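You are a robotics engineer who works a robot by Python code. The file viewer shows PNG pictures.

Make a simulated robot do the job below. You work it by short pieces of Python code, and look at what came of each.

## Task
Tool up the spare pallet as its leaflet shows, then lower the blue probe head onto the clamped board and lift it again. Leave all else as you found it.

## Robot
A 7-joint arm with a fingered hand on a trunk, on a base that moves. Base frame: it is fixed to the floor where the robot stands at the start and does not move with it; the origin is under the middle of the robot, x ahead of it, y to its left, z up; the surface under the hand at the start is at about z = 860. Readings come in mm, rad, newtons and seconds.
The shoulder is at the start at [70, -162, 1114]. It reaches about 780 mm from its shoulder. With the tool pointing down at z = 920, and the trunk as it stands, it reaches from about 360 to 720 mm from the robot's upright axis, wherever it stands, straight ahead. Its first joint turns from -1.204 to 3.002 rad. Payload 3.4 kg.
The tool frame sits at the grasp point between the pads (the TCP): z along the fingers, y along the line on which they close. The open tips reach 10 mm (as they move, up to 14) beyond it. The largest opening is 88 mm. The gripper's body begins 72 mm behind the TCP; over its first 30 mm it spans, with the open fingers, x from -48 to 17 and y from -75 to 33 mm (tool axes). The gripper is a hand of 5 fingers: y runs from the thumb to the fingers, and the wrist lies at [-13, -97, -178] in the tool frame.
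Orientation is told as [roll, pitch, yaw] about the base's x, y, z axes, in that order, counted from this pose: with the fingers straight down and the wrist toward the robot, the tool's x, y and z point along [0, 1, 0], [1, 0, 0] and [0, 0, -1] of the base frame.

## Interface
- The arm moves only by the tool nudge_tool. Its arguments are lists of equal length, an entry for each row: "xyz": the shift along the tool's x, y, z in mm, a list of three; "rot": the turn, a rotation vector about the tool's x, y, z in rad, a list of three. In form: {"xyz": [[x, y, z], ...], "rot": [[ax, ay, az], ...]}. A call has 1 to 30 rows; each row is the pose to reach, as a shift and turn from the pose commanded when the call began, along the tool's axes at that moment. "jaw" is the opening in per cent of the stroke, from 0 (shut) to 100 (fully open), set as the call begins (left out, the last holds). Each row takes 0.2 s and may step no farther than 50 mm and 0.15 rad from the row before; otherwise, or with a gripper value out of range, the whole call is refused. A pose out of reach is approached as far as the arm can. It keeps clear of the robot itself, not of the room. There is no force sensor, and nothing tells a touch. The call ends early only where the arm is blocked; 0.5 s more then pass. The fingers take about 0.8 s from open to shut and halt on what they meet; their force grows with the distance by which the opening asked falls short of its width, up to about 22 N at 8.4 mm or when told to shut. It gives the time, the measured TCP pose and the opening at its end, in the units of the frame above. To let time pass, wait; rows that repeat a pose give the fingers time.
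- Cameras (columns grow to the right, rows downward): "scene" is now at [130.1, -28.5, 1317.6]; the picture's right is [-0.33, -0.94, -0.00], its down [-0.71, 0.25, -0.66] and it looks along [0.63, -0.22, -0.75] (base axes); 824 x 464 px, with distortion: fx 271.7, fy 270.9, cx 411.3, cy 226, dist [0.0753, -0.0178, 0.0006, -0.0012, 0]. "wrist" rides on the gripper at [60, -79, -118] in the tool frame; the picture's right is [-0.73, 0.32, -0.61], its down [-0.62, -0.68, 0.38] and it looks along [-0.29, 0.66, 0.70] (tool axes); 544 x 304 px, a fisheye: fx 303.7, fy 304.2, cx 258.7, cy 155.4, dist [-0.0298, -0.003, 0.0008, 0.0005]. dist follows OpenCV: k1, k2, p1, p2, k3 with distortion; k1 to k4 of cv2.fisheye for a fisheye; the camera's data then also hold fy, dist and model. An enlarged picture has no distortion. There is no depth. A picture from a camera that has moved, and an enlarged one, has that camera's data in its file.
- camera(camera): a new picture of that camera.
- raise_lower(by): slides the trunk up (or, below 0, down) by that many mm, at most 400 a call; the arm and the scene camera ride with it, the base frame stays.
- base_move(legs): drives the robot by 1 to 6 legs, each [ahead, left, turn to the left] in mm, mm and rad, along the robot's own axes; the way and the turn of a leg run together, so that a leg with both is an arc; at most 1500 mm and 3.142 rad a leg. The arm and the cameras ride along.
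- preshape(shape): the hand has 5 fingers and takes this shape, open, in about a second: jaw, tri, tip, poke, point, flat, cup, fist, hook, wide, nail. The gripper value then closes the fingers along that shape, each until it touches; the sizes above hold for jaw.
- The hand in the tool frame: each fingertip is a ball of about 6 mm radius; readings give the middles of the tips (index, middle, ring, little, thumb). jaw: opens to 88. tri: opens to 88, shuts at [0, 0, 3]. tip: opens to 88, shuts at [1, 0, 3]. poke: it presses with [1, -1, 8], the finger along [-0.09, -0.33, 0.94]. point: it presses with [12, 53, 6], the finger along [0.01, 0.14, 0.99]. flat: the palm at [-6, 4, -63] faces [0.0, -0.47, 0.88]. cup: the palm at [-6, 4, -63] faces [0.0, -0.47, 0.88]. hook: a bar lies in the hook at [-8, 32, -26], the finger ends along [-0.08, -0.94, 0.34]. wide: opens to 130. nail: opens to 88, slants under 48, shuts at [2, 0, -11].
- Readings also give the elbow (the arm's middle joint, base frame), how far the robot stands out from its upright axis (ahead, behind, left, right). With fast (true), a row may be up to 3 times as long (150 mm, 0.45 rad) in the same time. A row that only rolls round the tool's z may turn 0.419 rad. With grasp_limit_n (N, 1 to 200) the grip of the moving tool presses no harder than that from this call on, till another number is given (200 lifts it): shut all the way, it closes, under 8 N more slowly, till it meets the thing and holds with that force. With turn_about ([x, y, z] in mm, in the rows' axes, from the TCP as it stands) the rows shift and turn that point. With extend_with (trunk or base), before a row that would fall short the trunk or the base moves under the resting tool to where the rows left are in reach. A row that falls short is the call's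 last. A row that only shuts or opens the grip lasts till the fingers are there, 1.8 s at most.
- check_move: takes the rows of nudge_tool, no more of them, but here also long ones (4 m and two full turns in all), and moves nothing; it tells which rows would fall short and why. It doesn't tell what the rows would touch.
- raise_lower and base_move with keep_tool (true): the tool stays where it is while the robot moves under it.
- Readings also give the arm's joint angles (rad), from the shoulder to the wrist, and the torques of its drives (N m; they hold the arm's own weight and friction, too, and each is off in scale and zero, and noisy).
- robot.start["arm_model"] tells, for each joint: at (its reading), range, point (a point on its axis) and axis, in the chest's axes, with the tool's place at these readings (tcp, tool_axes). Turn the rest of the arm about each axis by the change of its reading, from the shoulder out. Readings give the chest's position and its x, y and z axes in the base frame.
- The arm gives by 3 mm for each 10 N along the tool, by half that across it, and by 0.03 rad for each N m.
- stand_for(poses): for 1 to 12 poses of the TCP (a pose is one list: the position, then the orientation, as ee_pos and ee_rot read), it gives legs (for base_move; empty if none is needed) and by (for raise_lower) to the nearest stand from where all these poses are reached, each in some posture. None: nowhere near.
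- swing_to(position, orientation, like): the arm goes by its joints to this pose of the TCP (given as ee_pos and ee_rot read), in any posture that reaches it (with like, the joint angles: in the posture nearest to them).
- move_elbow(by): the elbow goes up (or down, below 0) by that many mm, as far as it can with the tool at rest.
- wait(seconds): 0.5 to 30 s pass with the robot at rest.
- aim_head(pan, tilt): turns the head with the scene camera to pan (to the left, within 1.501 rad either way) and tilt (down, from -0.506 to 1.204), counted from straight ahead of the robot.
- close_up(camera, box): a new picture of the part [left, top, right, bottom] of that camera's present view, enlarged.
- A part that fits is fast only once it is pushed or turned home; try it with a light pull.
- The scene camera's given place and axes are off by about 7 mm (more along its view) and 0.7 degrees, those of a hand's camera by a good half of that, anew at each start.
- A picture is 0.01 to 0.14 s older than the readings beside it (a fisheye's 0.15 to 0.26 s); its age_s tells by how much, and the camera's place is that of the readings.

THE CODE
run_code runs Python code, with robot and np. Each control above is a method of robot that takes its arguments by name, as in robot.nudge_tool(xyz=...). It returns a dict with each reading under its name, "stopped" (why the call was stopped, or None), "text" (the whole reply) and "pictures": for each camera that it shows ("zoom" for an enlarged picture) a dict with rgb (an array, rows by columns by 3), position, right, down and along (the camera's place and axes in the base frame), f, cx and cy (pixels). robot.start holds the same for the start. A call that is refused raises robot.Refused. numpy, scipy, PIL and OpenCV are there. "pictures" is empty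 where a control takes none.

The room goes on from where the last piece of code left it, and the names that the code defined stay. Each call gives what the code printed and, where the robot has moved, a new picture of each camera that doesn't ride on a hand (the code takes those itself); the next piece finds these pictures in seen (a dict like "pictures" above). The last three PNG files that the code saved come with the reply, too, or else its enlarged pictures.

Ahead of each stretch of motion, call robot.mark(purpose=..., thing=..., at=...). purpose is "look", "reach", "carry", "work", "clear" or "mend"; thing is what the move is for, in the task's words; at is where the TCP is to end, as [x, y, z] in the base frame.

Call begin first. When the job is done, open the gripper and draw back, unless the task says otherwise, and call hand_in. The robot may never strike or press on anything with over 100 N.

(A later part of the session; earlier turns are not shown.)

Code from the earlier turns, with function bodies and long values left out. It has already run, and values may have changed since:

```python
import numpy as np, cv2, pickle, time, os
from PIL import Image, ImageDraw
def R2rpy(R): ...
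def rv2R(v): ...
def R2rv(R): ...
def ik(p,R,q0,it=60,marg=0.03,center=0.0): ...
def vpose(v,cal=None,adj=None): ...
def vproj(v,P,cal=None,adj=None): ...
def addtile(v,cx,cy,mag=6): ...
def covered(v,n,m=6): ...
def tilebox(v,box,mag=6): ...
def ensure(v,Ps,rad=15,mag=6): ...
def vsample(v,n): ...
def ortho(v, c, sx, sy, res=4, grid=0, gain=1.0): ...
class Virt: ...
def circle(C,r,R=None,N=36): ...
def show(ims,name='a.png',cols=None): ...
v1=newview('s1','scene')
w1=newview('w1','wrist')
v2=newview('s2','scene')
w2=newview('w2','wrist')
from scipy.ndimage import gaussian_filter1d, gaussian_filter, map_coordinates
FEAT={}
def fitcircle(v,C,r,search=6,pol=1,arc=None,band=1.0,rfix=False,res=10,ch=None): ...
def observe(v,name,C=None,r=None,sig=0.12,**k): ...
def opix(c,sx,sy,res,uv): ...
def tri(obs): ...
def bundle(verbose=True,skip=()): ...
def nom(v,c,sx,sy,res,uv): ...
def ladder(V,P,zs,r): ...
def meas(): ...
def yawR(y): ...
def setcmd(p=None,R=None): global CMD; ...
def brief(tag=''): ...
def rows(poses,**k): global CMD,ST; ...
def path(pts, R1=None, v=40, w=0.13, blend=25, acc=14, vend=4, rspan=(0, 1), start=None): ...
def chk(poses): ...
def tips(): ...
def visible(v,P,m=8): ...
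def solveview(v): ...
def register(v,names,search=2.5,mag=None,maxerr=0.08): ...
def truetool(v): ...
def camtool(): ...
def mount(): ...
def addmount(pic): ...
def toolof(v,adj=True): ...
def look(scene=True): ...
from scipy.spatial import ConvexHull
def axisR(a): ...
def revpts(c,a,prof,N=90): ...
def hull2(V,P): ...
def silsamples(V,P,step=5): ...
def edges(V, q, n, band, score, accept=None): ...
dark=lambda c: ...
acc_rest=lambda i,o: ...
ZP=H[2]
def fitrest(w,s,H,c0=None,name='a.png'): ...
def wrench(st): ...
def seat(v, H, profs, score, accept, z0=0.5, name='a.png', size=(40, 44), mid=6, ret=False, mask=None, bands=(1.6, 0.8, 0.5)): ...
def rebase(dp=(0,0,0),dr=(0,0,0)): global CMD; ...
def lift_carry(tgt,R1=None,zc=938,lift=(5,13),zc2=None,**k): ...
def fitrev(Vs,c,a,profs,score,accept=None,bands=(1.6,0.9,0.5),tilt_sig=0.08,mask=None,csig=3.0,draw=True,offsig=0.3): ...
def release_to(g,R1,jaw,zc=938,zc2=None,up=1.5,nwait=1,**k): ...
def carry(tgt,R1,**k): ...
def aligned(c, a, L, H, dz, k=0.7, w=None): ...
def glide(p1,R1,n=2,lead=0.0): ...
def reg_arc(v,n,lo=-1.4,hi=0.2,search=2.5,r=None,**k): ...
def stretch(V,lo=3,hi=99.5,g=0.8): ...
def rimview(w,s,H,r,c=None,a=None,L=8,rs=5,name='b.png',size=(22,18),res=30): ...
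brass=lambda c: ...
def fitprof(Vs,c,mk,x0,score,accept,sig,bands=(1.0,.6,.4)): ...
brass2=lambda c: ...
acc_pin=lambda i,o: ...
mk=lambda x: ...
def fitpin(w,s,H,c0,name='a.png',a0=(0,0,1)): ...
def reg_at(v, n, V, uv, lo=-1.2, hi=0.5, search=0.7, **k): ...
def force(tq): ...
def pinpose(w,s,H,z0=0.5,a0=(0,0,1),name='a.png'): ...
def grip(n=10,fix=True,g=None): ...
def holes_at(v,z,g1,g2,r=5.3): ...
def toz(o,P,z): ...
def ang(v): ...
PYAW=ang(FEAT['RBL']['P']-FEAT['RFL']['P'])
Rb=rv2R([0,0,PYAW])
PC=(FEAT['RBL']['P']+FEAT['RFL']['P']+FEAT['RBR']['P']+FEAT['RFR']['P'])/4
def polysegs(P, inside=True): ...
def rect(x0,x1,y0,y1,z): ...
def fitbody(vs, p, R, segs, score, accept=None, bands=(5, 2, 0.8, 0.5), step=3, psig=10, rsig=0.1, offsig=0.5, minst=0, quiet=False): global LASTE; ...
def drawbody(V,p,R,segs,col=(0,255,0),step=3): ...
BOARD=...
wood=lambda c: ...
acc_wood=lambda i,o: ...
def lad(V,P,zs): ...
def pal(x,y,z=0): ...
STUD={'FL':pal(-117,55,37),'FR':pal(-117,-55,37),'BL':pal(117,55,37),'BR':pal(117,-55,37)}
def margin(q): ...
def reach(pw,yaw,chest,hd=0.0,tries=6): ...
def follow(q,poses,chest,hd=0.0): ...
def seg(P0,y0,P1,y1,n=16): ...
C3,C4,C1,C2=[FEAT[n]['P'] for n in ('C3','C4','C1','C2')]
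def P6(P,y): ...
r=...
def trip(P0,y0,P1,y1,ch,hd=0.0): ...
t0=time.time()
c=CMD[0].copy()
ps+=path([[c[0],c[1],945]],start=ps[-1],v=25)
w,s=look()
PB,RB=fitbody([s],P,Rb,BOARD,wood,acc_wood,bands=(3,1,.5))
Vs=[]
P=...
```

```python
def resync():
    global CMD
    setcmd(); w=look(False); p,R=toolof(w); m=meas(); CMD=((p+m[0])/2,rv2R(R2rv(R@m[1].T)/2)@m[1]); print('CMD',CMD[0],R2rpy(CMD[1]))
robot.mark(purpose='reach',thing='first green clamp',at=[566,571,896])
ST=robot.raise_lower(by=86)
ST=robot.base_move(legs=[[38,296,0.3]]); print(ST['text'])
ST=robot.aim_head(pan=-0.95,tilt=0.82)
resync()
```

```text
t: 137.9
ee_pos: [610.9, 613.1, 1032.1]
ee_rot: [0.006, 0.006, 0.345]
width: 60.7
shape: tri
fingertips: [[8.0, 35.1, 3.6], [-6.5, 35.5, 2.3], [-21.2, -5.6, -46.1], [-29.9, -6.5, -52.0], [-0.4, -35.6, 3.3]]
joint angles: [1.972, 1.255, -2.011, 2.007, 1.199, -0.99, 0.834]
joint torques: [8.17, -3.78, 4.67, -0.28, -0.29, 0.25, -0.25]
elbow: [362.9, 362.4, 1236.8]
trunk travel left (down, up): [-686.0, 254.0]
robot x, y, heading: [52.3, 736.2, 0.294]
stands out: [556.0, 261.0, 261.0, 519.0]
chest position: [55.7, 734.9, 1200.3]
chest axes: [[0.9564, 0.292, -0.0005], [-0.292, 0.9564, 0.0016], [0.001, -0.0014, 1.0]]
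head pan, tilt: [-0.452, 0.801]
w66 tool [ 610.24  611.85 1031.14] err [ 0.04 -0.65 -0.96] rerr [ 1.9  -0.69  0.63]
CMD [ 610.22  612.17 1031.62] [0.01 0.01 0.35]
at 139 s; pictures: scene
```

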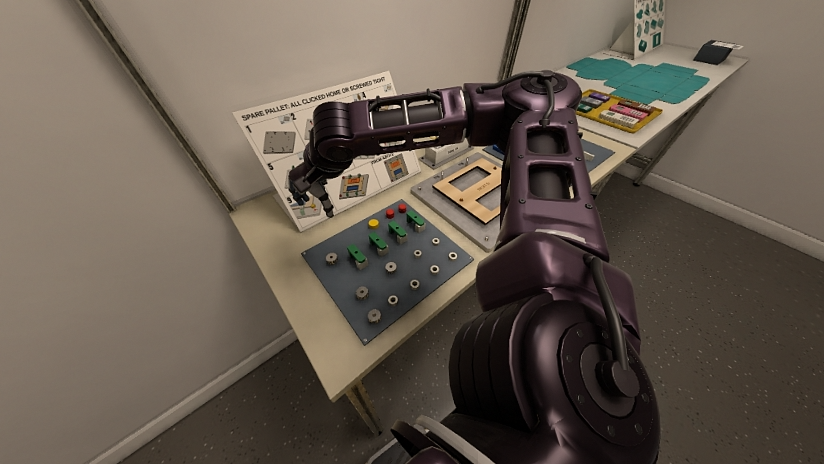

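```python
YC=PYAW+np.pi/2
CL_TOP=[[26.8,8.8,0],[26.8,-8.8,0],[-24.9,-8.8,0],[-28.7,-5,0],[-28.7,5,0],[-24.9,8.8,0]]
C=FEAT['C4']['P']; g=C+Rb@[5,0,-0.9]
ps=path([[g[0]+8,g[1]+8,945],g],yawR(YC),blend=25,rspan=(0,0.78)); print(len(ps),chk(ps)[:100])
rows(ps,jaw=38); brief(); print(ST['joint angles'])
w,s=look(); ims=register(s,['C1','C2','C3','N1','N2','N3'])+register(w,['C4'],search=4); show(ims,'b.png')
print('tool-g',toolof(w)[0]-g)
ensure(w,[C,C+[-25,0,-5]],22,4)
show([Virt(w,C+[0,0,-5],80,70,9,1.6)],'a.png')
```

```text
18 every row is in reach
fingertips at the last pose, as now bent (base frame): [[557.0, 606.0, 893.0],
 t 143.3 pos [567.5 570.4 897.2] rot [-0.004, 0.003, 1.621] err [ 0.85 -1.04  0.98] rerr [-2.8  -4.14  2.87] w 31.5 
[1.497, 1.246, -1.92, 1.538, 2.262, -0.911, -1.403]
w67 tool [566.97 569.76 896.26] err [ 0.32 -1.68  0.04] rerr [-1.67 -4.22  3.95]
s67 adj [-0.11  0.16 -0.03  0.31  0.45  0.27] res {'C1': 0.06, 'C2': 0.01, 'C3': 0.07, 'N1': 0.07}
w67 adj [-0.56  1.67  0.86  0.35  0.04  0.17] res {'C4': 0.02}
tool-g [-0.26  0.05  0.93]
at 143 s; pictures: scene, b.png, a.png
```

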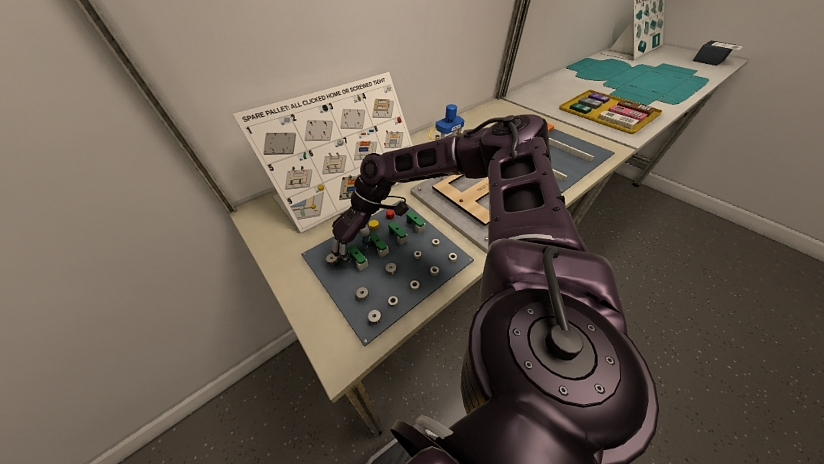

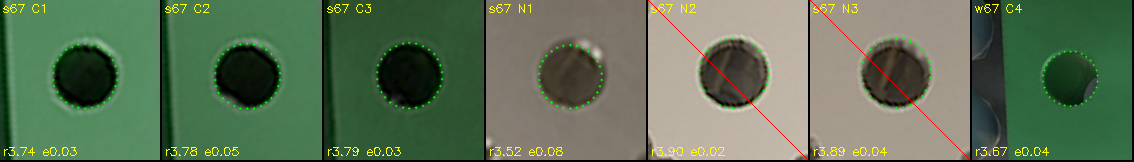

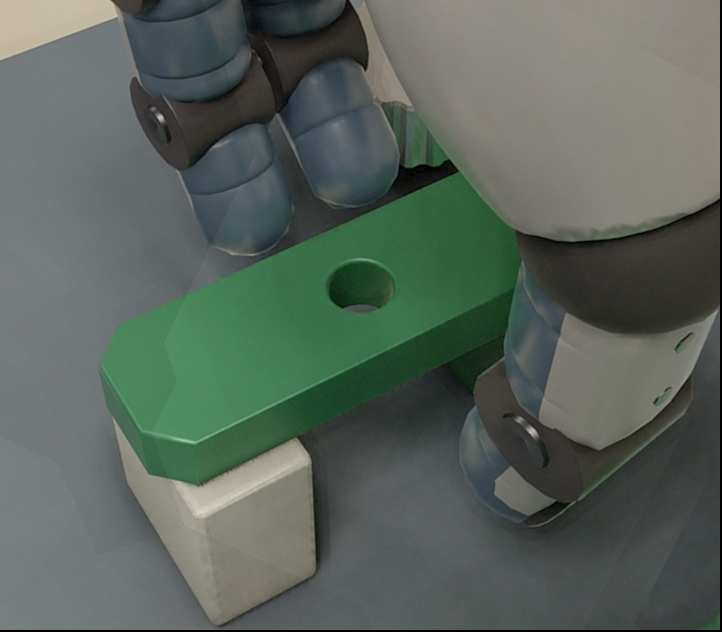

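```python
rows([(CMD[0]-[0,0,1.0],CMD[1])]); rows([CMD],jaw=0,grasp_limit_n=12); brief(); print(ST['fingertips'])
def turnpath(pts,y0,y1,start,w=0.14,v=40,blend=25,rspan=(0.06,0.92),tilt0=None):
    ps=path(pts,start[1],v=v,blend=blend,start=start); P=np.array([start[0]]+[p for p,R in ps]); s=np.r_[0,np.cumsum(np.linalg.norm(np.diff(P,axis=0),axis=1))]; L=s[-1]
    ss=np.linspace(0,L,600); u=np.clip((ss/L-rspan[0])/(rspan[1]-rspan[0]),0,1); u=.75*u+.25*u*u*(3-2*u)
    ts=np.interp(ss,s,np.arange(len(s))); dt=np.maximum(np.diff(ts),np.abs(np.diff(u))*abs(y1-y0)/w); T=np.r_[0,np.cumsum(dt)]; n=int(np.ceil(T[-1]))
    E=R2rv(yawR(y0).T@start[1]); out=[]
    for t in np.linspace(0,T[-1],n+1)[1:]:
        x=np.interp(t,T,ss); uu=np.interp(t,T,u); out.append((np.array([np.interp(x,s,P[:,j]) for j in range(3)]),yawR(y0+(y1-y0)*uu)@rv2R(E*(1-uu))))
    return out
S=STUD['FL']; tgt=S+Rb@[-5,0,8+4-0.9]
c=CMD[0].copy(); ps=[(c+[0,0,5],CMD[1]),(c+[0,0,16],CMD[1])]
ps+=turnpath([[c[0],c[1],955],[tgt[0],tgt[1],955],tgt],YC,YC-np.pi,ps[-1]); print(len(ps))
print(chk(ps[1:30:1] if len(ps)<=31 else ps[::2]+[ps[-1]]))
```

```text
t 145.6 pos [567.4 571.1 896.2] rot [-0.004, 0.003, 1.621] err [ 0.75 -0.34  0.98] rerr [-2.8  -4.14  2.87] w 10.2 
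[[7.7, 10.7, 4.2], [-7.7, 12.0, 3.7], [-20.8, -7.3, -49.9], [-30.0, -7.3, -55.1], [-1.1, -14.0, 3.0]]
29
every row is in reach
fingertips at the last pose, as now bent (base frame): [[435.0, 194.0, 920.0], [420.0, 192.0, 921.0], [406.0, 209.0, 974.0], [397.0, 210.0, 979.0], [425.0, 218.0, 921.0]]
at 146 s; pictures: scene
```

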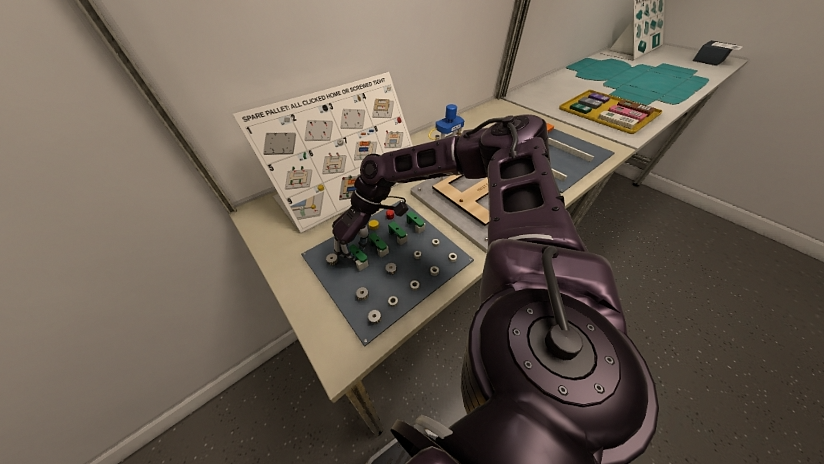

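```python
robot.mark(purpose='carry',thing='first green clamp to the front left stud',at=(S+Rb@[-5,0,-8]).tolist())
rows(ps); brief(); print(ST['fingertips'],ST['joint angles'])
w,s=look()
Image.fromarray(w['pic']['rgb']).resize((1088,608),Image.LANCZOS).save('w.png')
tilebox(w,[0,0,330,304],mag=3.5); print(len(w['tiles']))
show([Virt(w,S,90,80,9,1.5)],'a.png')
```

```text
t 152.4 pos [426.1 203.8 923. ] rot [0.004, -0.005, -1.523] err [-0.68 -0.17  0.35] rerr [-4.8  -4.23  0.47] w 10.8 
[[8.2, 9.9, 3.2], [-7.1, 12.4, 3.0], [-21.5, -4.0, -55.0], [-30.7, -5.0, -58.7], [0.3, -13.4, 3.8]] [1.504, 1.965, -1.892, 1.826, 0.827, -1.342, 1.897]
w68 tool [427.71 204.57 923.01] err [0.93 0.6  0.36] rerr [-4.97 -4.6   1.86]
12
at 152 s; pictures: scene, w.png, a.png
```

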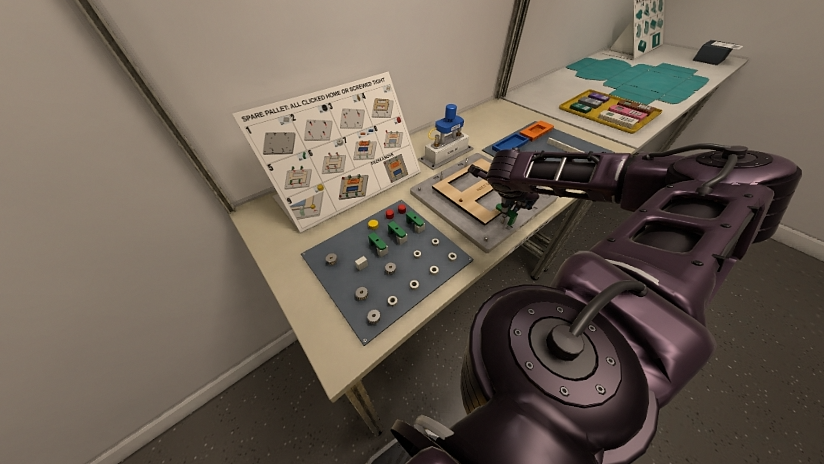

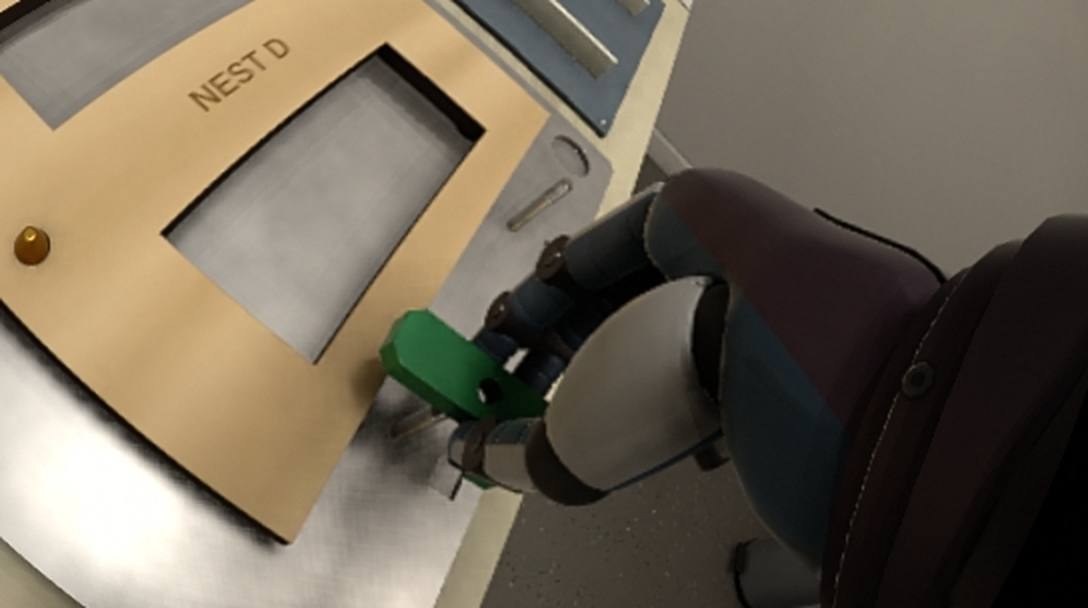

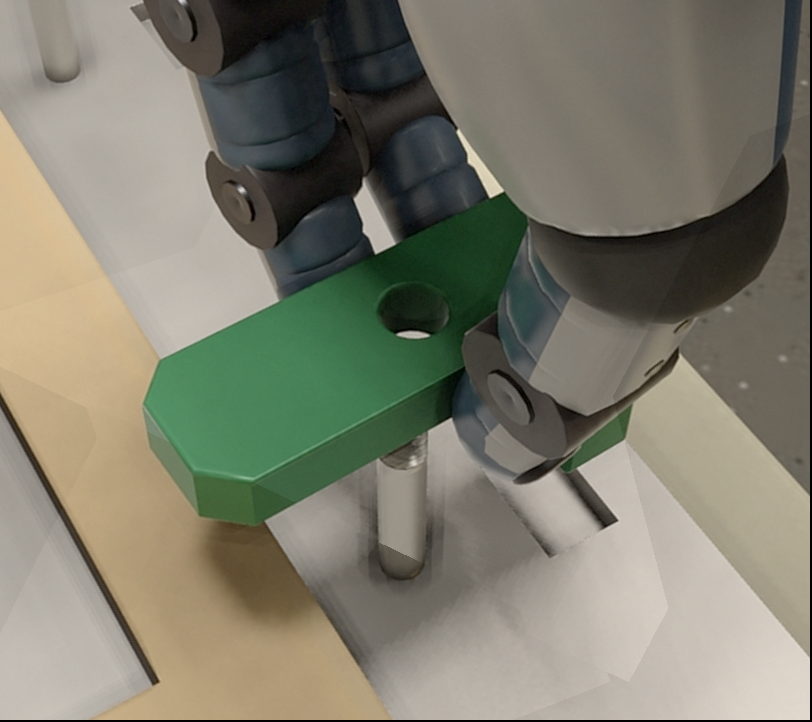

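```python
lib11=r'''
def regboard(v,extra=()):
    v['adj'][:]=0
    p,R=fitbody([v],PB,RB,BOARD,wood,acc_wood,bands=(3.5,1.5,.7,.4),psig=2.0,rsig=0.002,offsig=0.01,step=4,quiet=True)
    Q=RB@R.T; o,_=vpose(v); o2=PB+Q@(o-p); v['adj']=np.r_[o2-o,R2rv(Q)]
    print(v['name'],'board adj',v['adj']*[1,1,1,1e3,1e3,1e3],len(LASTE[0][0][0]))
def prism(top,z0,z1): return np.array([[x,y,z] for x,y,*_ in top for z in (z0,z1)],float)
def silsegs(v,p,R,pieces):
    out=[]; Q=[vproj(v,p+P@R.T) for P in pieces]; Hs=[ConvexHull(q) for q in Q]
    for j,(P,q,h) in enumerate(zip(pieces,Q,Hs)):
        vs=h.vertices; c=P.mean(0); o,Rc=vpose(v); ob=R.T@(o-p)
        for a,b in zip(vs,np.roll(vs,-1)):
            A,B=P[a],P[b]; n=np.cross(B-A,A-ob); n/=np.linalg.norm(n); n*=np.sign(n@(A-c))
            t=np.linspace(0,1,41); X=A+(B-A)*t[:,None]; x=vproj(v,p+X@R.T); ok=np.ones(41,bool); D=np.linalg.norm(o-p)
            for jj,hh in enumerate(Hs):
                if jj!=j: ok&=(x@hh.equations[:,:2].T+hh.equations[:,2]).max(1)*D>0.7
            k=np.flatnonzero(ok)
            for run in np.split(k,np.flatnonzero(np.diff(k)>1)+1):
                if len(run)>1 and np.linalg.norm(X[run[0]]-X[run[-1]])>2.5: out.append((X[run[0]],X[run[-1]],n))
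    return out
def fitsolid(vs,p,R,pieces,score,accept,extra=(),**k):
    bands=k.pop('bands',(4,2,.9,.5))
    sg=[silsegs(v,p,R,pieces)+list(extra) for v in vs]; p1,R1=fitbody(vs,p,R,sg,score,accept,bands=bands[:2],step=1.2,quiet=True,**k)
    sg=[silsegs(v,p1,R1,pieces)+list(extra) for v in vs]
    p1,R1=fitbody(vs,p1,R1,sg,score,accept,bands=bands[2:],step=1.2,**k); return p1,R1,sg
def drawfit(vs,p,R,sg,c,w=80,h=70,res=9,gain=1.5):
    Vs=[]
    for i,v in enumerate(vs):
        V=Virt(v,c,w,h,res,gain); drawbody(V,p,R,sg[i],step=2)
        o,Rc=vpose(v); E=LASTE[0][i][1]
        if len(E): V.dots(o+np.c_[E,np.ones(len(E))]@Rc.T*100,(255,0,0))
        Vs.append(V)
    return Vs
'''
exec(lib11)
CLAMP=[prism(CL_TOP,0,-8),prism(rect(17.2,26.4,-8.6,8.6,0),-8,-33)]
green=lambda c:(c[...,1]-(c[...,0]+c[...,2])/2)/(c.sum(-1)+40)*100
acc_green=lambda i,o:(green(i)>9)&(green(o)<6)
# check the model on a tray clamp
C=FEAT['C2']['P']; p_,R_,sg=fitsolid([v1,w2,v2],C,Rb,CLAMP,green,acc_green,bands=(1.5,1,.7,.5),offsig=0.05); print(p_-C,R2rv(R_@Rb.T)*1e3)
show(drawfit([v1,w2,v2],C,Rb,sg,C-[0,0,10],60,70,7),'b.png')
regboard(w); ensure(s,[S],40); ims=register(s,['C1','C2','C3','N1'])
Rf=rv2R([0,0,PYAW+np.pi])
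pc_,Rc_,sg=fitsolid([w,s],toolof(w)[0]+Rb@[5,0,0.5],Rf,CLAMP,green,acc_green,offsig=0.15,rsig=0.08)
print('rot err',R2rv(Rc_@Rf.T)*1e3,'hole bottom - stud top',pc_+Rc_@[0,0,-8]-S)
Vs=drawfit([w,s],pc_,Rc_,sg,S)
for V in Vs: V.circ(pc_,3.75,(255,255,0),Rc_,18); V.circ(S-[0,0,37],3,(0,255,255),N=12); V.circ(S-[0,0,12.5],3,(0,255,255),N=12)
show(Vs,'a.png')
```

```text
body [567.53 450.96 897.12] rot mrad [16.59  0.32 47.74] sd [0.07 0.05 0.07 3.55 2.11 1.86] n [106, 138, 81] med 0.07 off [-0.02 -0.   -0.01]
[ 0.22 -0.22  0.  ] [16.58  0.71  0.4 ]
w68 board adj [-2.63 -3.06  0.57  1.41 -0.01 -1.17] 207
s68 adj [-0.11  0.14 -0.04  0.39  0.46  0.08] res {'C1': 0.05, 'C2': 0.03, 'C3': 0.04}
body [431.58 203.54 922.34] rot mrad [   17.72    42.75 -3034.26] sd [0.21 0.36 0.39 8.41 6.22 5.18] n [62, 75] med 0.07 off [ 0.   -0.2   0.19]
rot err [ 28.41 -10.99  59.66] hole bottom - stud top [-0.12 -0.44  2.8 ]
at 152 s; pictures: b.png, a.png
```

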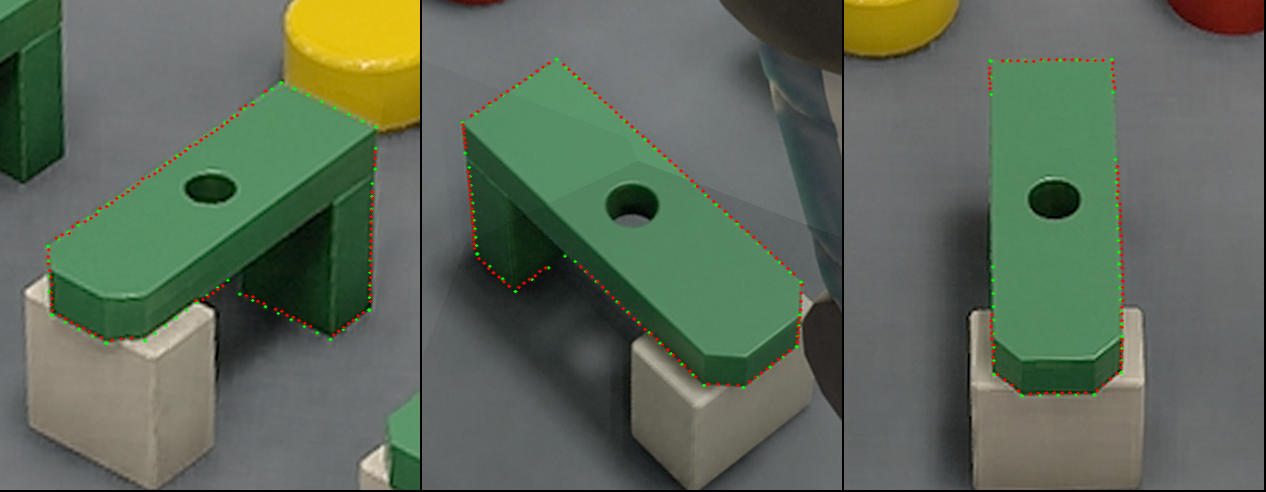

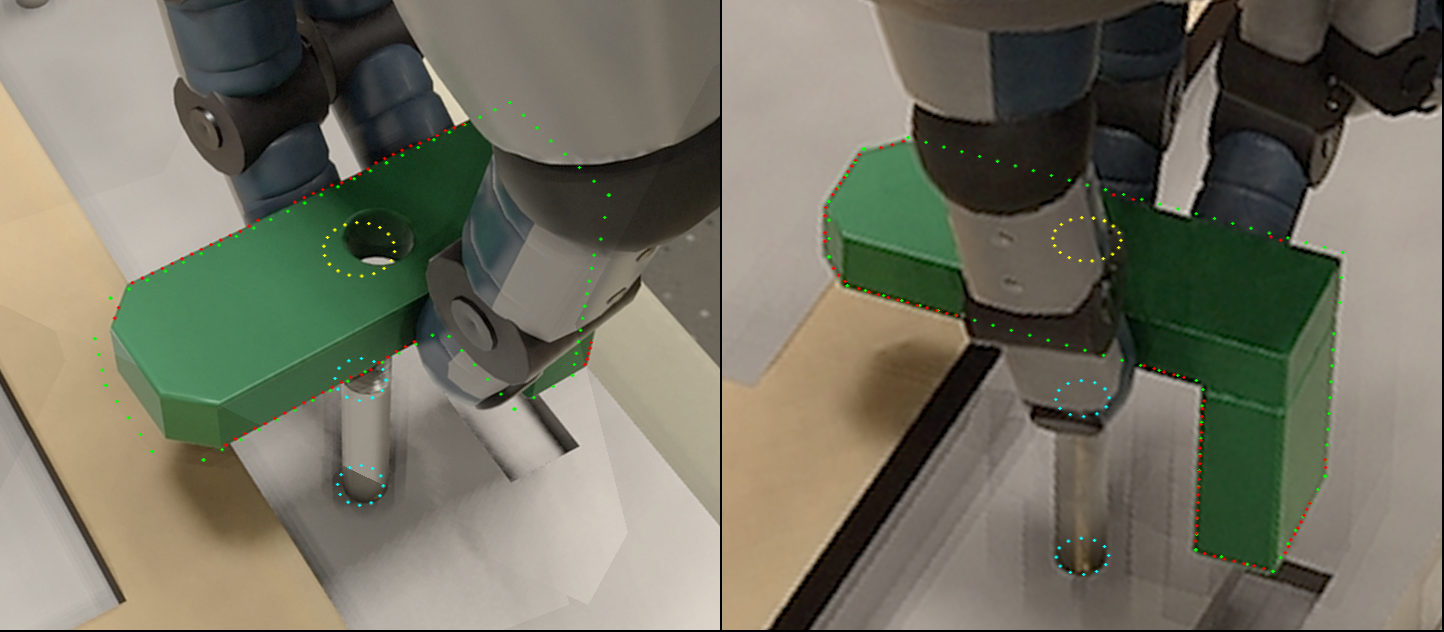

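```python
def clampfit(w,s,p0,R0_,S,name='a.png',useS=True):
    vs=[w,s] if useS else [w]
    ensure(w,[p0,p0+R0_@[-22,0,-4]],16,4)
    if useS: ensure(s,[p0-[0,0,10]],35)
    # wrist alone first, then both
    p,R,sg=fitsolid([w],p0,R0_,CLAMP,green,acc_green,bands=(5,2.5,1.2,.6),offsig=0.01,rsig=0.03,psig=2.0)
    if useS: p,R,sg=fitsolid(vs,p,R,CLAMP,green,acc_green,bands=(2.5,1.5,.8,.5),offsig=0.25,rsig=0.05)
    Rn=rv2R([0,0,PYAW]) if (R[0,0]>0) else rv2R([0,0,PYAW+np.pi])
    pt,Rt=toolof(w)
    print('rot err',R2rv(R@Rn.T)*1e3,'hole bottom - stud top',p+R@[0,0,-8]-S,'heel',p+R@[22,0,-33]-(S+Rn@[22,0,-37]),'in tool',Rt.T@(p-pt))
    Vs=drawfit(vs,p,R,sg,S)
    for V in Vs: V.circ(p,3.75,(255,255,0),R,18); V.circ(S-[0,0,37],3,(0,255,255),N=12); V.circ(S-[0,0,12.5],3,(0,255,255),N=12); V.poly(S+np.array(rect(16.7,27.5,-9.5,9.5,-37))@Rn.T,(0,255,255))
    show(Vs,name); return p,R,Rn
pc_,Rc_,Rn=clampfit(w,s,np.array([430.3,205.2,924]),Rf,S)
show([drawbody(Virt(w,PB+[-50,30,0],230,200,4,1.2),PB,RB,BOARD)],'b.png')
```

```text
body [429.58 203.75 923.4 ] rot mrad [   17.97    27.86 -3039.46] sd [0.14 0.32 0.43 8.6  7.05 6.94] n [79] med 0.03 off [0. 0. 0.]
body [430.94 204.79 923.64] rot mrad [   11.76    51.03 -3038.32] sd [0.19 0.29 0.28 7.37 6.02 5.47] n [66, 77] med 0.08 off [-0.15 -0.52  0.45]
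rot err [33.72 -6.94 55.49] hole bottom - stud top [-0.79  0.85  4.09] heel [-0.55  0.48 15.9 ] in tool [ 6.09 -2.76 -0.16]
at 152 s; pictures: a.png, b.png
```

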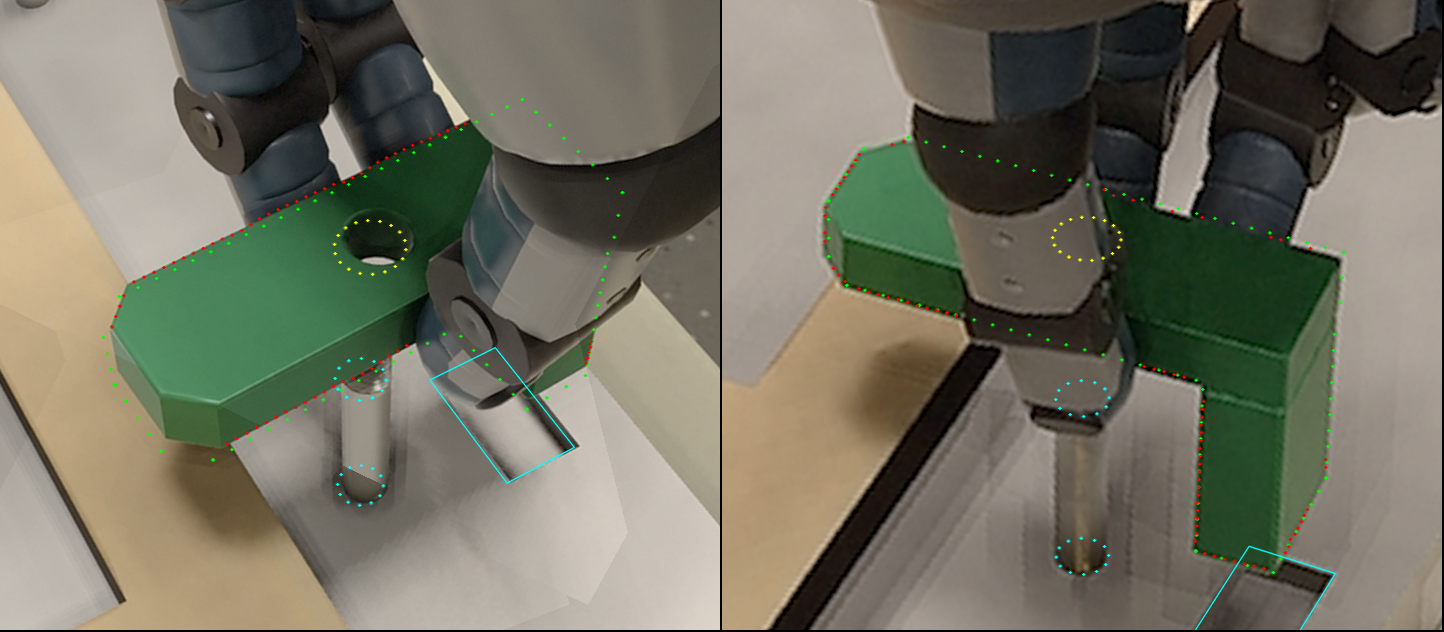

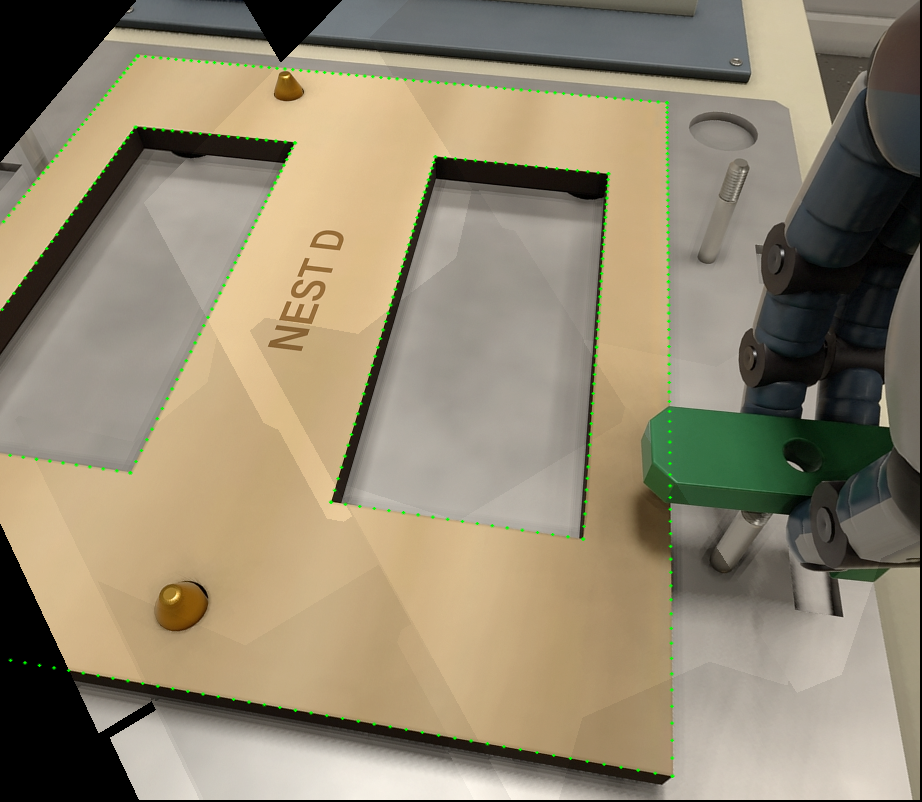

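```python
lib12=r'''
def fitrect(v,C,Rz,hx,hy,search=1.5,res=12):
    # dark-walled pocket: use the edges whose inner wall faces the camera
    C=np.array(C,float); o,_=vpose(v); S=2*(max(hx,hy)+search+2); ensure(v,[C],max(hx,hy)+3,4 if v['cam']=='wrist' else 6)
    im=ortho(v,C,S,S,res); g=gaussian_filter(np.log(im.astype(float).mean(2)+10),1.5); gr,gc=np.gradient(g); gx,gy=-gr,-gc
    grn=gaussian_filter(green(im.astype(float)),3)>5; sat=gaussian_filter((im[...,2].astype(float)-im[...,0]),3)>8
    bad=cv2.dilate((grn|sat).astype(np.uint8),np.ones((17,17),np.uint8))>0; gx[bad]=0; gy[bad]=0
    P=[];N=[]
    for n,h,t,L in (((1,0),hx,(0,1),hy),((-1,0),hx,(0,1),hy),((0,1),hy,(1,0),hx),((0,-1),hy,(1,0),hx)):
        n=Rz[:2,:2]@n; t=Rz[:2,:2]@t
        if n@(o-C)[:2]/np.linalg.norm((o-C))<-0.08:
            for u in np.arange(-L+.6,L-.5,.3): P.append(n*h+t*u); N.append(n)
    P=np.array(P); N=np.array(N); d=np.arange(-search,search+.01,.04); D=np.stack(np.meshgrid(d,d,indexing='ij'),-1).reshape(-1,1,2)
    X=(S/2-(D+P))*res; e=map_coordinates(gx,[X[...,0],X[...,1]],order=1)*N[:,0]+map_coordinates(gy,[X[...,0],X[...,1]],order=1)*N[:,1]
    k=(np.sign(e)*np.abs(e)**.8).mean(1).argmax(); c=C+[*D[k,0],0]
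    im=(255*(im/255.)**0.8).astype(np.uint8).copy()
    for x in X[k][::3]: cv2.circle(im,(int(round(x[1])),int(round(x[0]))),1,(0,255,255),-1)
    return c,im
def shiftview(v,true,seen):
    # move the view across its line of sight so that the point seen falls on its true place
    o,_=vpose(v); d=np.array(true)-seen; r=(true-o)/np.linalg.norm(true-o); d=d-r*(d@r); v['adj'][:3]+=d; print(v['name'],'local shift',d)
def regpocket(v,k,search=1.5):
    c,im=fitrect(v,POCK[k],Rb,5.4,9.5,search); shiftview(v,POCK[k],c); return im
'''
exec(lib12)
POCK={'FL':pal(-139.2,55),'FR':pal(-139.2,-55),'BL':pal(139.2,55),'BR':pal(139.2,-55)}
for k in POCK:
    for v in (v1,v2,w1):
        if k=='BR' and v is v1: continue
        e0=ensure; ensure=lambda *a,**k:None
        c,im=fitrect(v,POCK[k],Rb,5.4,9.5,1.0); ensure=e0; print(k,v['name'],Rb.T@(c-PC))
acc_green=lambda i,o:(green(i)>7)&(green(i)-green(o)>5)&(green(o)<7)
show([regpocket(w,'FL'),regpocket(s,'FL')],'b.png')
pc_,Rc_,Rn=clampfit(w,s,np.array([430.3,204.6,924]),Rc_,S)
```

```text
FL s1 [-139.12   55.      0.  ]
FL s2 [-139.12   55.08    0.  ]
FL w1 [-139.12   54.96    0.  ]
FR s1 [-139.19  -54.72    0.  ]
FR s2 [-139.12  -55.      0.  ]
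FR w1 [-139.12  -55.04    0.  ]
BL s1 [139.04  54.97   0.  ]
BL s2 [139.17  55.2    0.  ]
BL w1 [139.32  54.99   0.  ]
BR s2 [139.16 -54.96   0.  ]
BR w1 [139.28 -55.04   0.  ]
w68 local shift [ 0.75 -1.02  0.23]
s68 local shift [-0.33 -0.34  0.17]
body [430.52 202.7  923.59] rot mrad [   12.01    31.88 -3039.33] sd [0.1  0.32 0.43 8.65 6.86 6.95] n [88] med 0.05 off [0. 0. 0.]
body [431.18 203.36 922.65] rot mrad [   15.3     55.05 -3030.69] sd [0.19 0.33 0.32 8.09 4.79 4.42] n [15, 103] med 0.06 off [-0.   -0.13  0.08]
rot err [36.5  -9.22 63.04] hole bottom - stud top [-0.53 -0.56  3.11] heel [-0.22 -1.02 14.86] in tool [ 5.56 -2.38  1.05]
at 152 s; pictures: b.png, a.png
```

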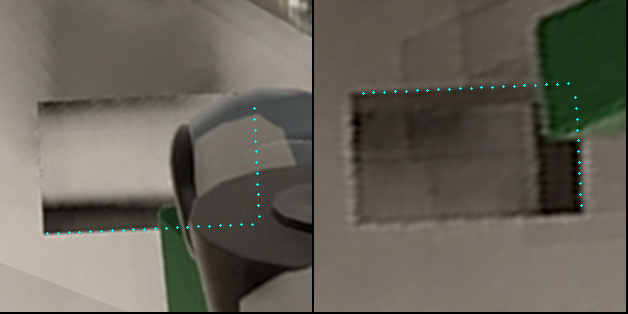

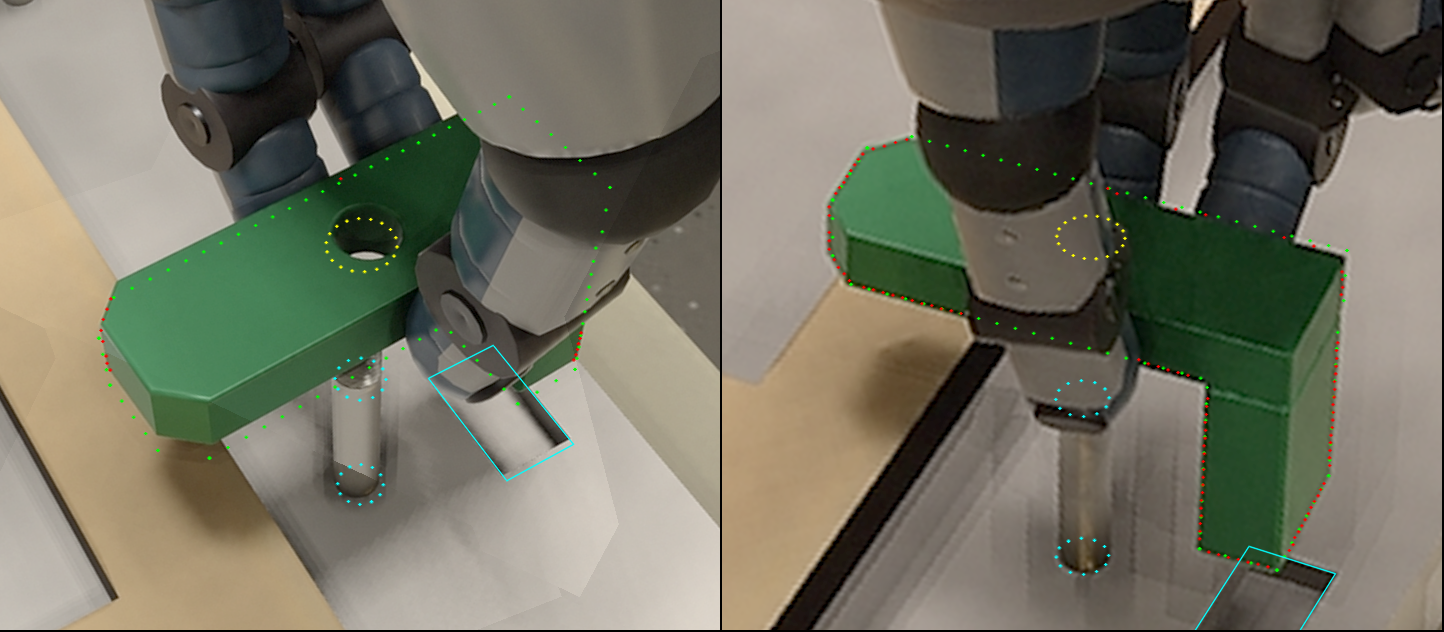

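```python
exec(lib12.replace("if n@(o-C)[:2]/np.linalg.norm((o-C))<-0.08:","if True:"))
def tri2(o1,p1,o2,p2):
    a=(p1-o1)/np.linalg.norm(p1-o1); b=(p2-o2)/np.linalg.norm(p2-o2); t=np.linalg.lstsq(np.c_[a,-b],p2-p1,rcond=None)[0]
    A=p1+a*t[0]; B=p2+b*t[1]; return (A+B)/2,np.linalg.norm(A-B),t,np.degrees(np.arccos(a@b))
def clampfit(w,s,p0,R0_,S,name='a.png',useS=True):
    vs=[w,s] if useS else [w]
    ensure(w,[p0,p0+R0_@[-22,0,-4]],16,4)
    if useS: ensure(s,[p0-[0,0,10]],35)
    p,R,sg=fitsolid([w],p0,R0_,CLAMP,green,acc_green,bands=(5,2.5,1.2,.6),offsig=0.01,rsig=0.03,psig=2.0); pw=p.copy(); pv=[p]
    if useS:
        sg=[silsegs(v,p,R,CLAMP) for v in vs]
        p,R=fitbody(vs,p,R,sg,green,acc_green,bands=(3,1.8,1,.6,.5),step=1.2,offsig=1.5,rsig=0.05); pv=[p+o for o in LASTE[1]]
        p,miss,t,an=tri2(vpose(w)[0],pv[0],vpose(s)[0],pv[1]); print('miss %.2f'%miss,t,'angle',round(an),'wrist alone',pw-p)
    Rn=rv2R([0,0,PYAW]) if (R[0,0]>0) else rv2R([0,0,PYAW+np.pi])
    pt,Rt=toolof(w)
    print('rot err',R2rv(R@Rn.T)*1e3,'hole bottom - stud top',p+R@[0,0,-8]-S,'heel',p+R@[22,0,-33]-(S+Rn@[22,0,-37]),'in tool',Rt.T@(p-pt))
    Vs=[]
    for i,v in enumerate(vs):
        V=Virt(v,S,80,70,9,1.5); drawbody(V,pv[i],R,sg[i],step=2); V.circ(pv[i],3.75,(255,255,0),R,18); Vs.append(V)
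        V.circ(S-[0,0,37],3,(0,255,255),N=12); V.circ(S-[0,0,12.5],3,(0,255,255),N=12); V.poly(S+np.array(rect(16.7,27.5,-9.5,9.5,-37))@Rn.T,(0,255,255))
    show(Vs,name); return p,R,Rn
regboard(w); show([regpocket(w,'FL'),regpocket(s,'FL')],'b.png')
pc_,Rc_,Rn=clampfit(w,s,np.array([430.3,204.6,924]),Rc_,S)
```

```text
w68 board adj [-2.63 -3.06  0.57  1.41 -0.01 -1.17] 207
w68 local shift [ 0.51 -0.26 -0.07]
s68 local shift [ 0.05  0.09 -0.06]
body [430.27 203.46 923.32] rot mrad [   12.24    31.04 -3038.61] sd [0.11 0.32 0.42 8.62 6.95 6.94] n [88] med 0.06 off [0. 0. 0.]
body [430.78 204.35 923.45] rot mrad [   18.4     47.15 -3030.29] sd [0.35 0.65 0.66 5.8  4.09 3.85] n [88, 107] med 0.05 off [-0.44 -0.89  0.04]
miss 0.78 [-0.71 -0.13] angle 39 wrist alone [-0.37 -0.69 -0.47]
rot err [ 31.35 -11.39  63.56] hole bottom - stud top [-1.05  0.19  4.24] heel [-0.68 -0.4  15.95] in tool [ 5.27 -2.42 -0.39]
at 152 s; pictures: b.png, a.png
```

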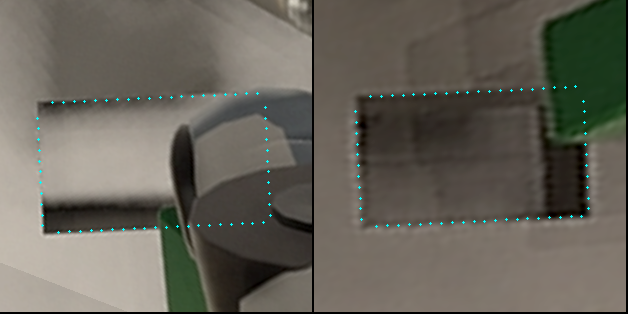

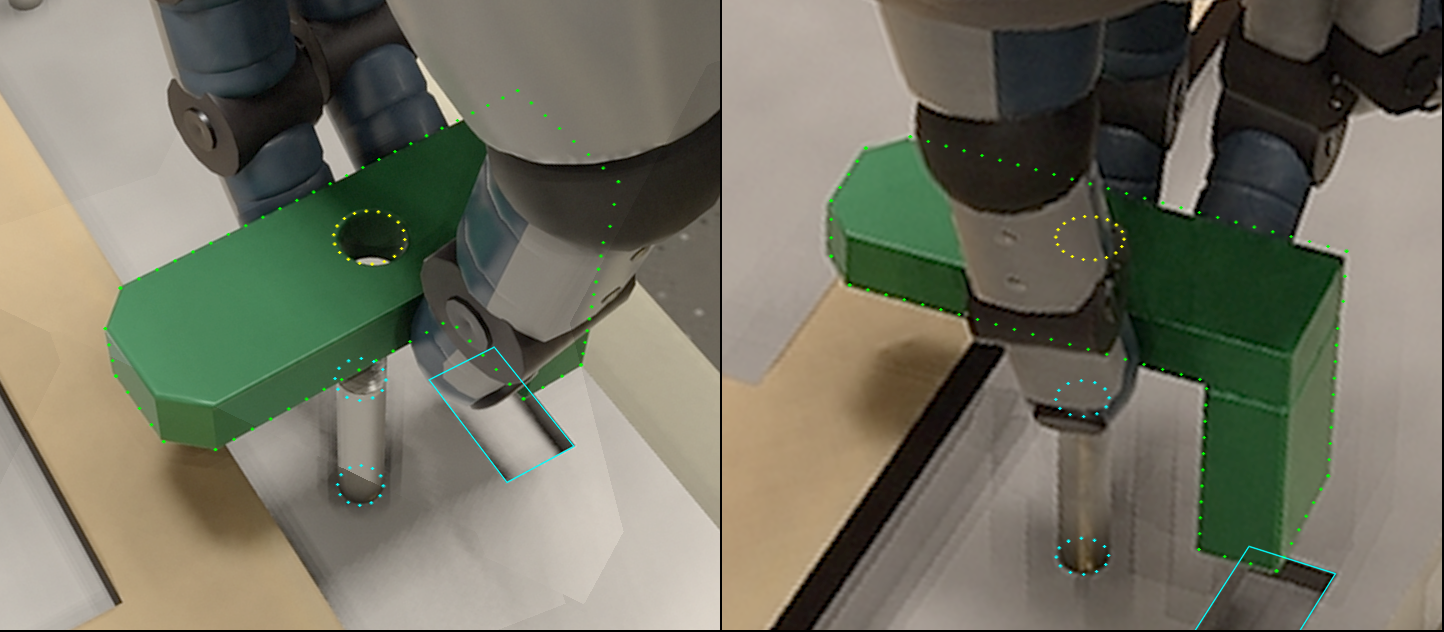

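```python
def bodyto(p,R,pt,Rt,w,k=1.0):
    # command that brings the body from (p,R) to (pt,Rt)
    a=toolof(w)[0]; Q=rv2R(R2rv(Rt@R.T)*k); return CMD[0]+(pt+Q@(a-p)-a),Q@CMD[1]
p1,R1=bodyto(pc_,Rc_,S+[0,0,8+2.5],Rn,w)
ps=glide(p1,R1,2,0.5)+[(p1-[0,0,z],R1) for z in (1.5,3.5,6.5,10,12)]
print(chk(ps)[:150]); tq1=np.array(ST['joint torques'])
rows(ps); brief(); print('F',force(tq1))
w,s=look(); tilebox(w,[60,60,300,300],mag=3.5); regboard(w); register(s,['C1','C2','C3']); show([regpocket(s,'FL',1.0)],'b.png')
pc_,Rc_,Rn=clampfit(w,s,S+[0,0,-1.5],Rn,S)
```

```text
every row is in reach
fingertips at the last pose, as now bent (base frame): [[436.0, 194.0, 906.0], [421.0, 192.0, 907.0], [408.0, 211.0, 965.0], [39
 t 154.1 pos [429.1 204.1 909.5] rot [-0.009, -0.028, -1.584] err [ 1.35 -0.26  0.45] rerr [ 3.12 -2.92  2.92] w 11.0 
F [0.27 0.92 1.56]
w69 tool [428.63 204.24 909.51] err [ 0.88 -0.12  0.46] rerr [ 1.6  -0.8   1.86]
w69 board adj [-2.66 -1.51  2.1   0.29 -1.47  0.63] 194
s69 adj [-0.1   0.13 -0.05  0.45  0.44  0.03] res {'C1': 0.04, 'C2': 0.02, 'C3': 0.05}
s69 local shift [-0.17 -0.21  0.12]
body [431.27 204.16 911.31] rot mrad [  -14.69    -1.72 -3111.99] sd [0.12 0.32 0.42 8.37 7.04 7.44] n [90] med 0.05 off [0. 0. 0.]
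body [432.15 204.63 911.36] rot mrad [   -0.93     6.24 -3100.77] sd [0.34 0.65 0.67 5.51 4.45 4.22] n [90, 96] med 0.06 off [-0.87 -0.21  0.4 ]
miss 0.57 [-1.02 -1.2 ] angle 42 wrist alone [-0.41 -1.04 -1.04]
rot err [ 4.01  0.7  -6.52] hole bottom - stud top [-0.09  1.03 -7.21] heel [-0.12  1.27  4.81] in tool [ 5.45 -2.53 -0.97]
at 154 s; pictures: scene, b.png, a.png
```

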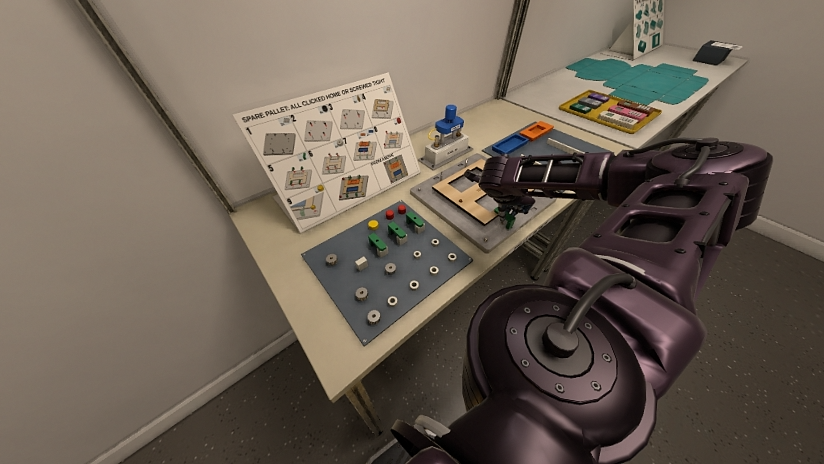

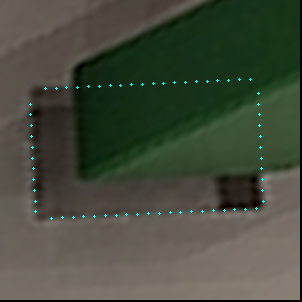

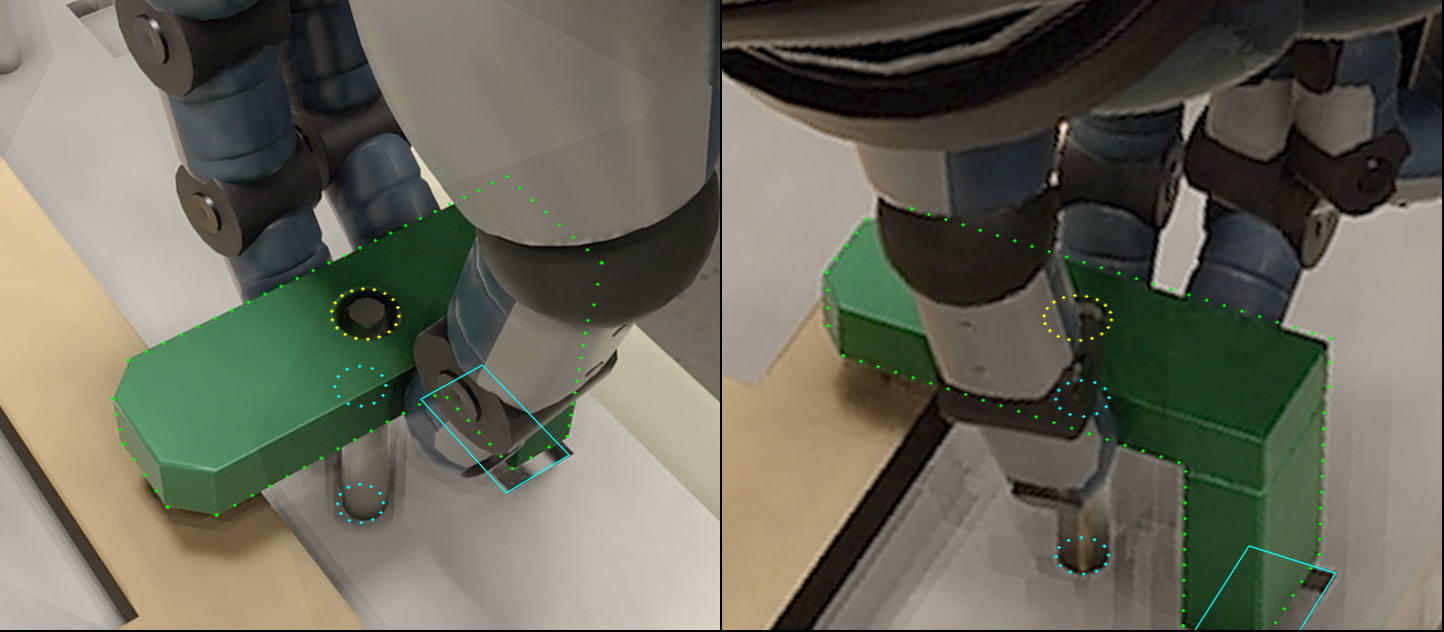

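```python
c=CMD[0]+[0,-0.4,0]
rows([(c-[0,0,z],CMD[1]) for z in (2,4,6,8,9.5)]); brief(); print('F',force(tq1))
w,s=look(); tilebox(w,[60,60,300,300],mag=3.5); regboard(w); register(s,['C1','C2','C3'])
pc_,Rc_,Rn=clampfit(w,s,S+[0,0,-7],Rn,S); print('top over pallet',pc_[2]-ZP)
```

```text
t 155.3 pos [428.7 204.6 902.6] rot [-0.007, -0.028, -1.584] err [0.95 0.64 3.05] rerr [ 3.09 -4.92  2.98] w 11.1 
F [-1.99  2.06 -1.77]
w70 tool [428.8  204.9  902.42] err [1.06 0.95 2.87] rerr [ 0.52 -3.67  3.6 ]
w70 board adj [-2.62 -2.48  0.32  1.23 -0.75 -0.73] 190
s70 adj [-0.1   0.12 -0.05  0.37  0.45  0.04] res {'C1': 0.04, 'C2': 0.02, 'C3': 0.03}
body [430.91 204.09 902.17] rot mrad [ -101.95  -109.26 -3131.77] sd [0.17 0.35 0.44 9.91 8.85 8.18] n [73] med 0.05 off [0. 0. 0.]
body [432.88 203.71 901.87] rot mrad [    9.49   -84.35 -3087.48] sd [0.39 0.71 0.72 7.97 5.57 4.31] n [76, 91] med 0.06 off [-1.86 -0.11 -0.34]
miss 0.18 [-2.82 -2.46] angle 41 wrist alone [-1.11 -1.16 -1.42]
rot err [-54.45  -7.43   5.63] hole bottom - stud top [  0.31   0.61 -15.95] heel [ 0.51 -0.88 -4.02] in tool [ 5.77 -2.69 -1.11]
top over pallet 29.101477797909865
at 155 s; pictures: scene, a.png
```

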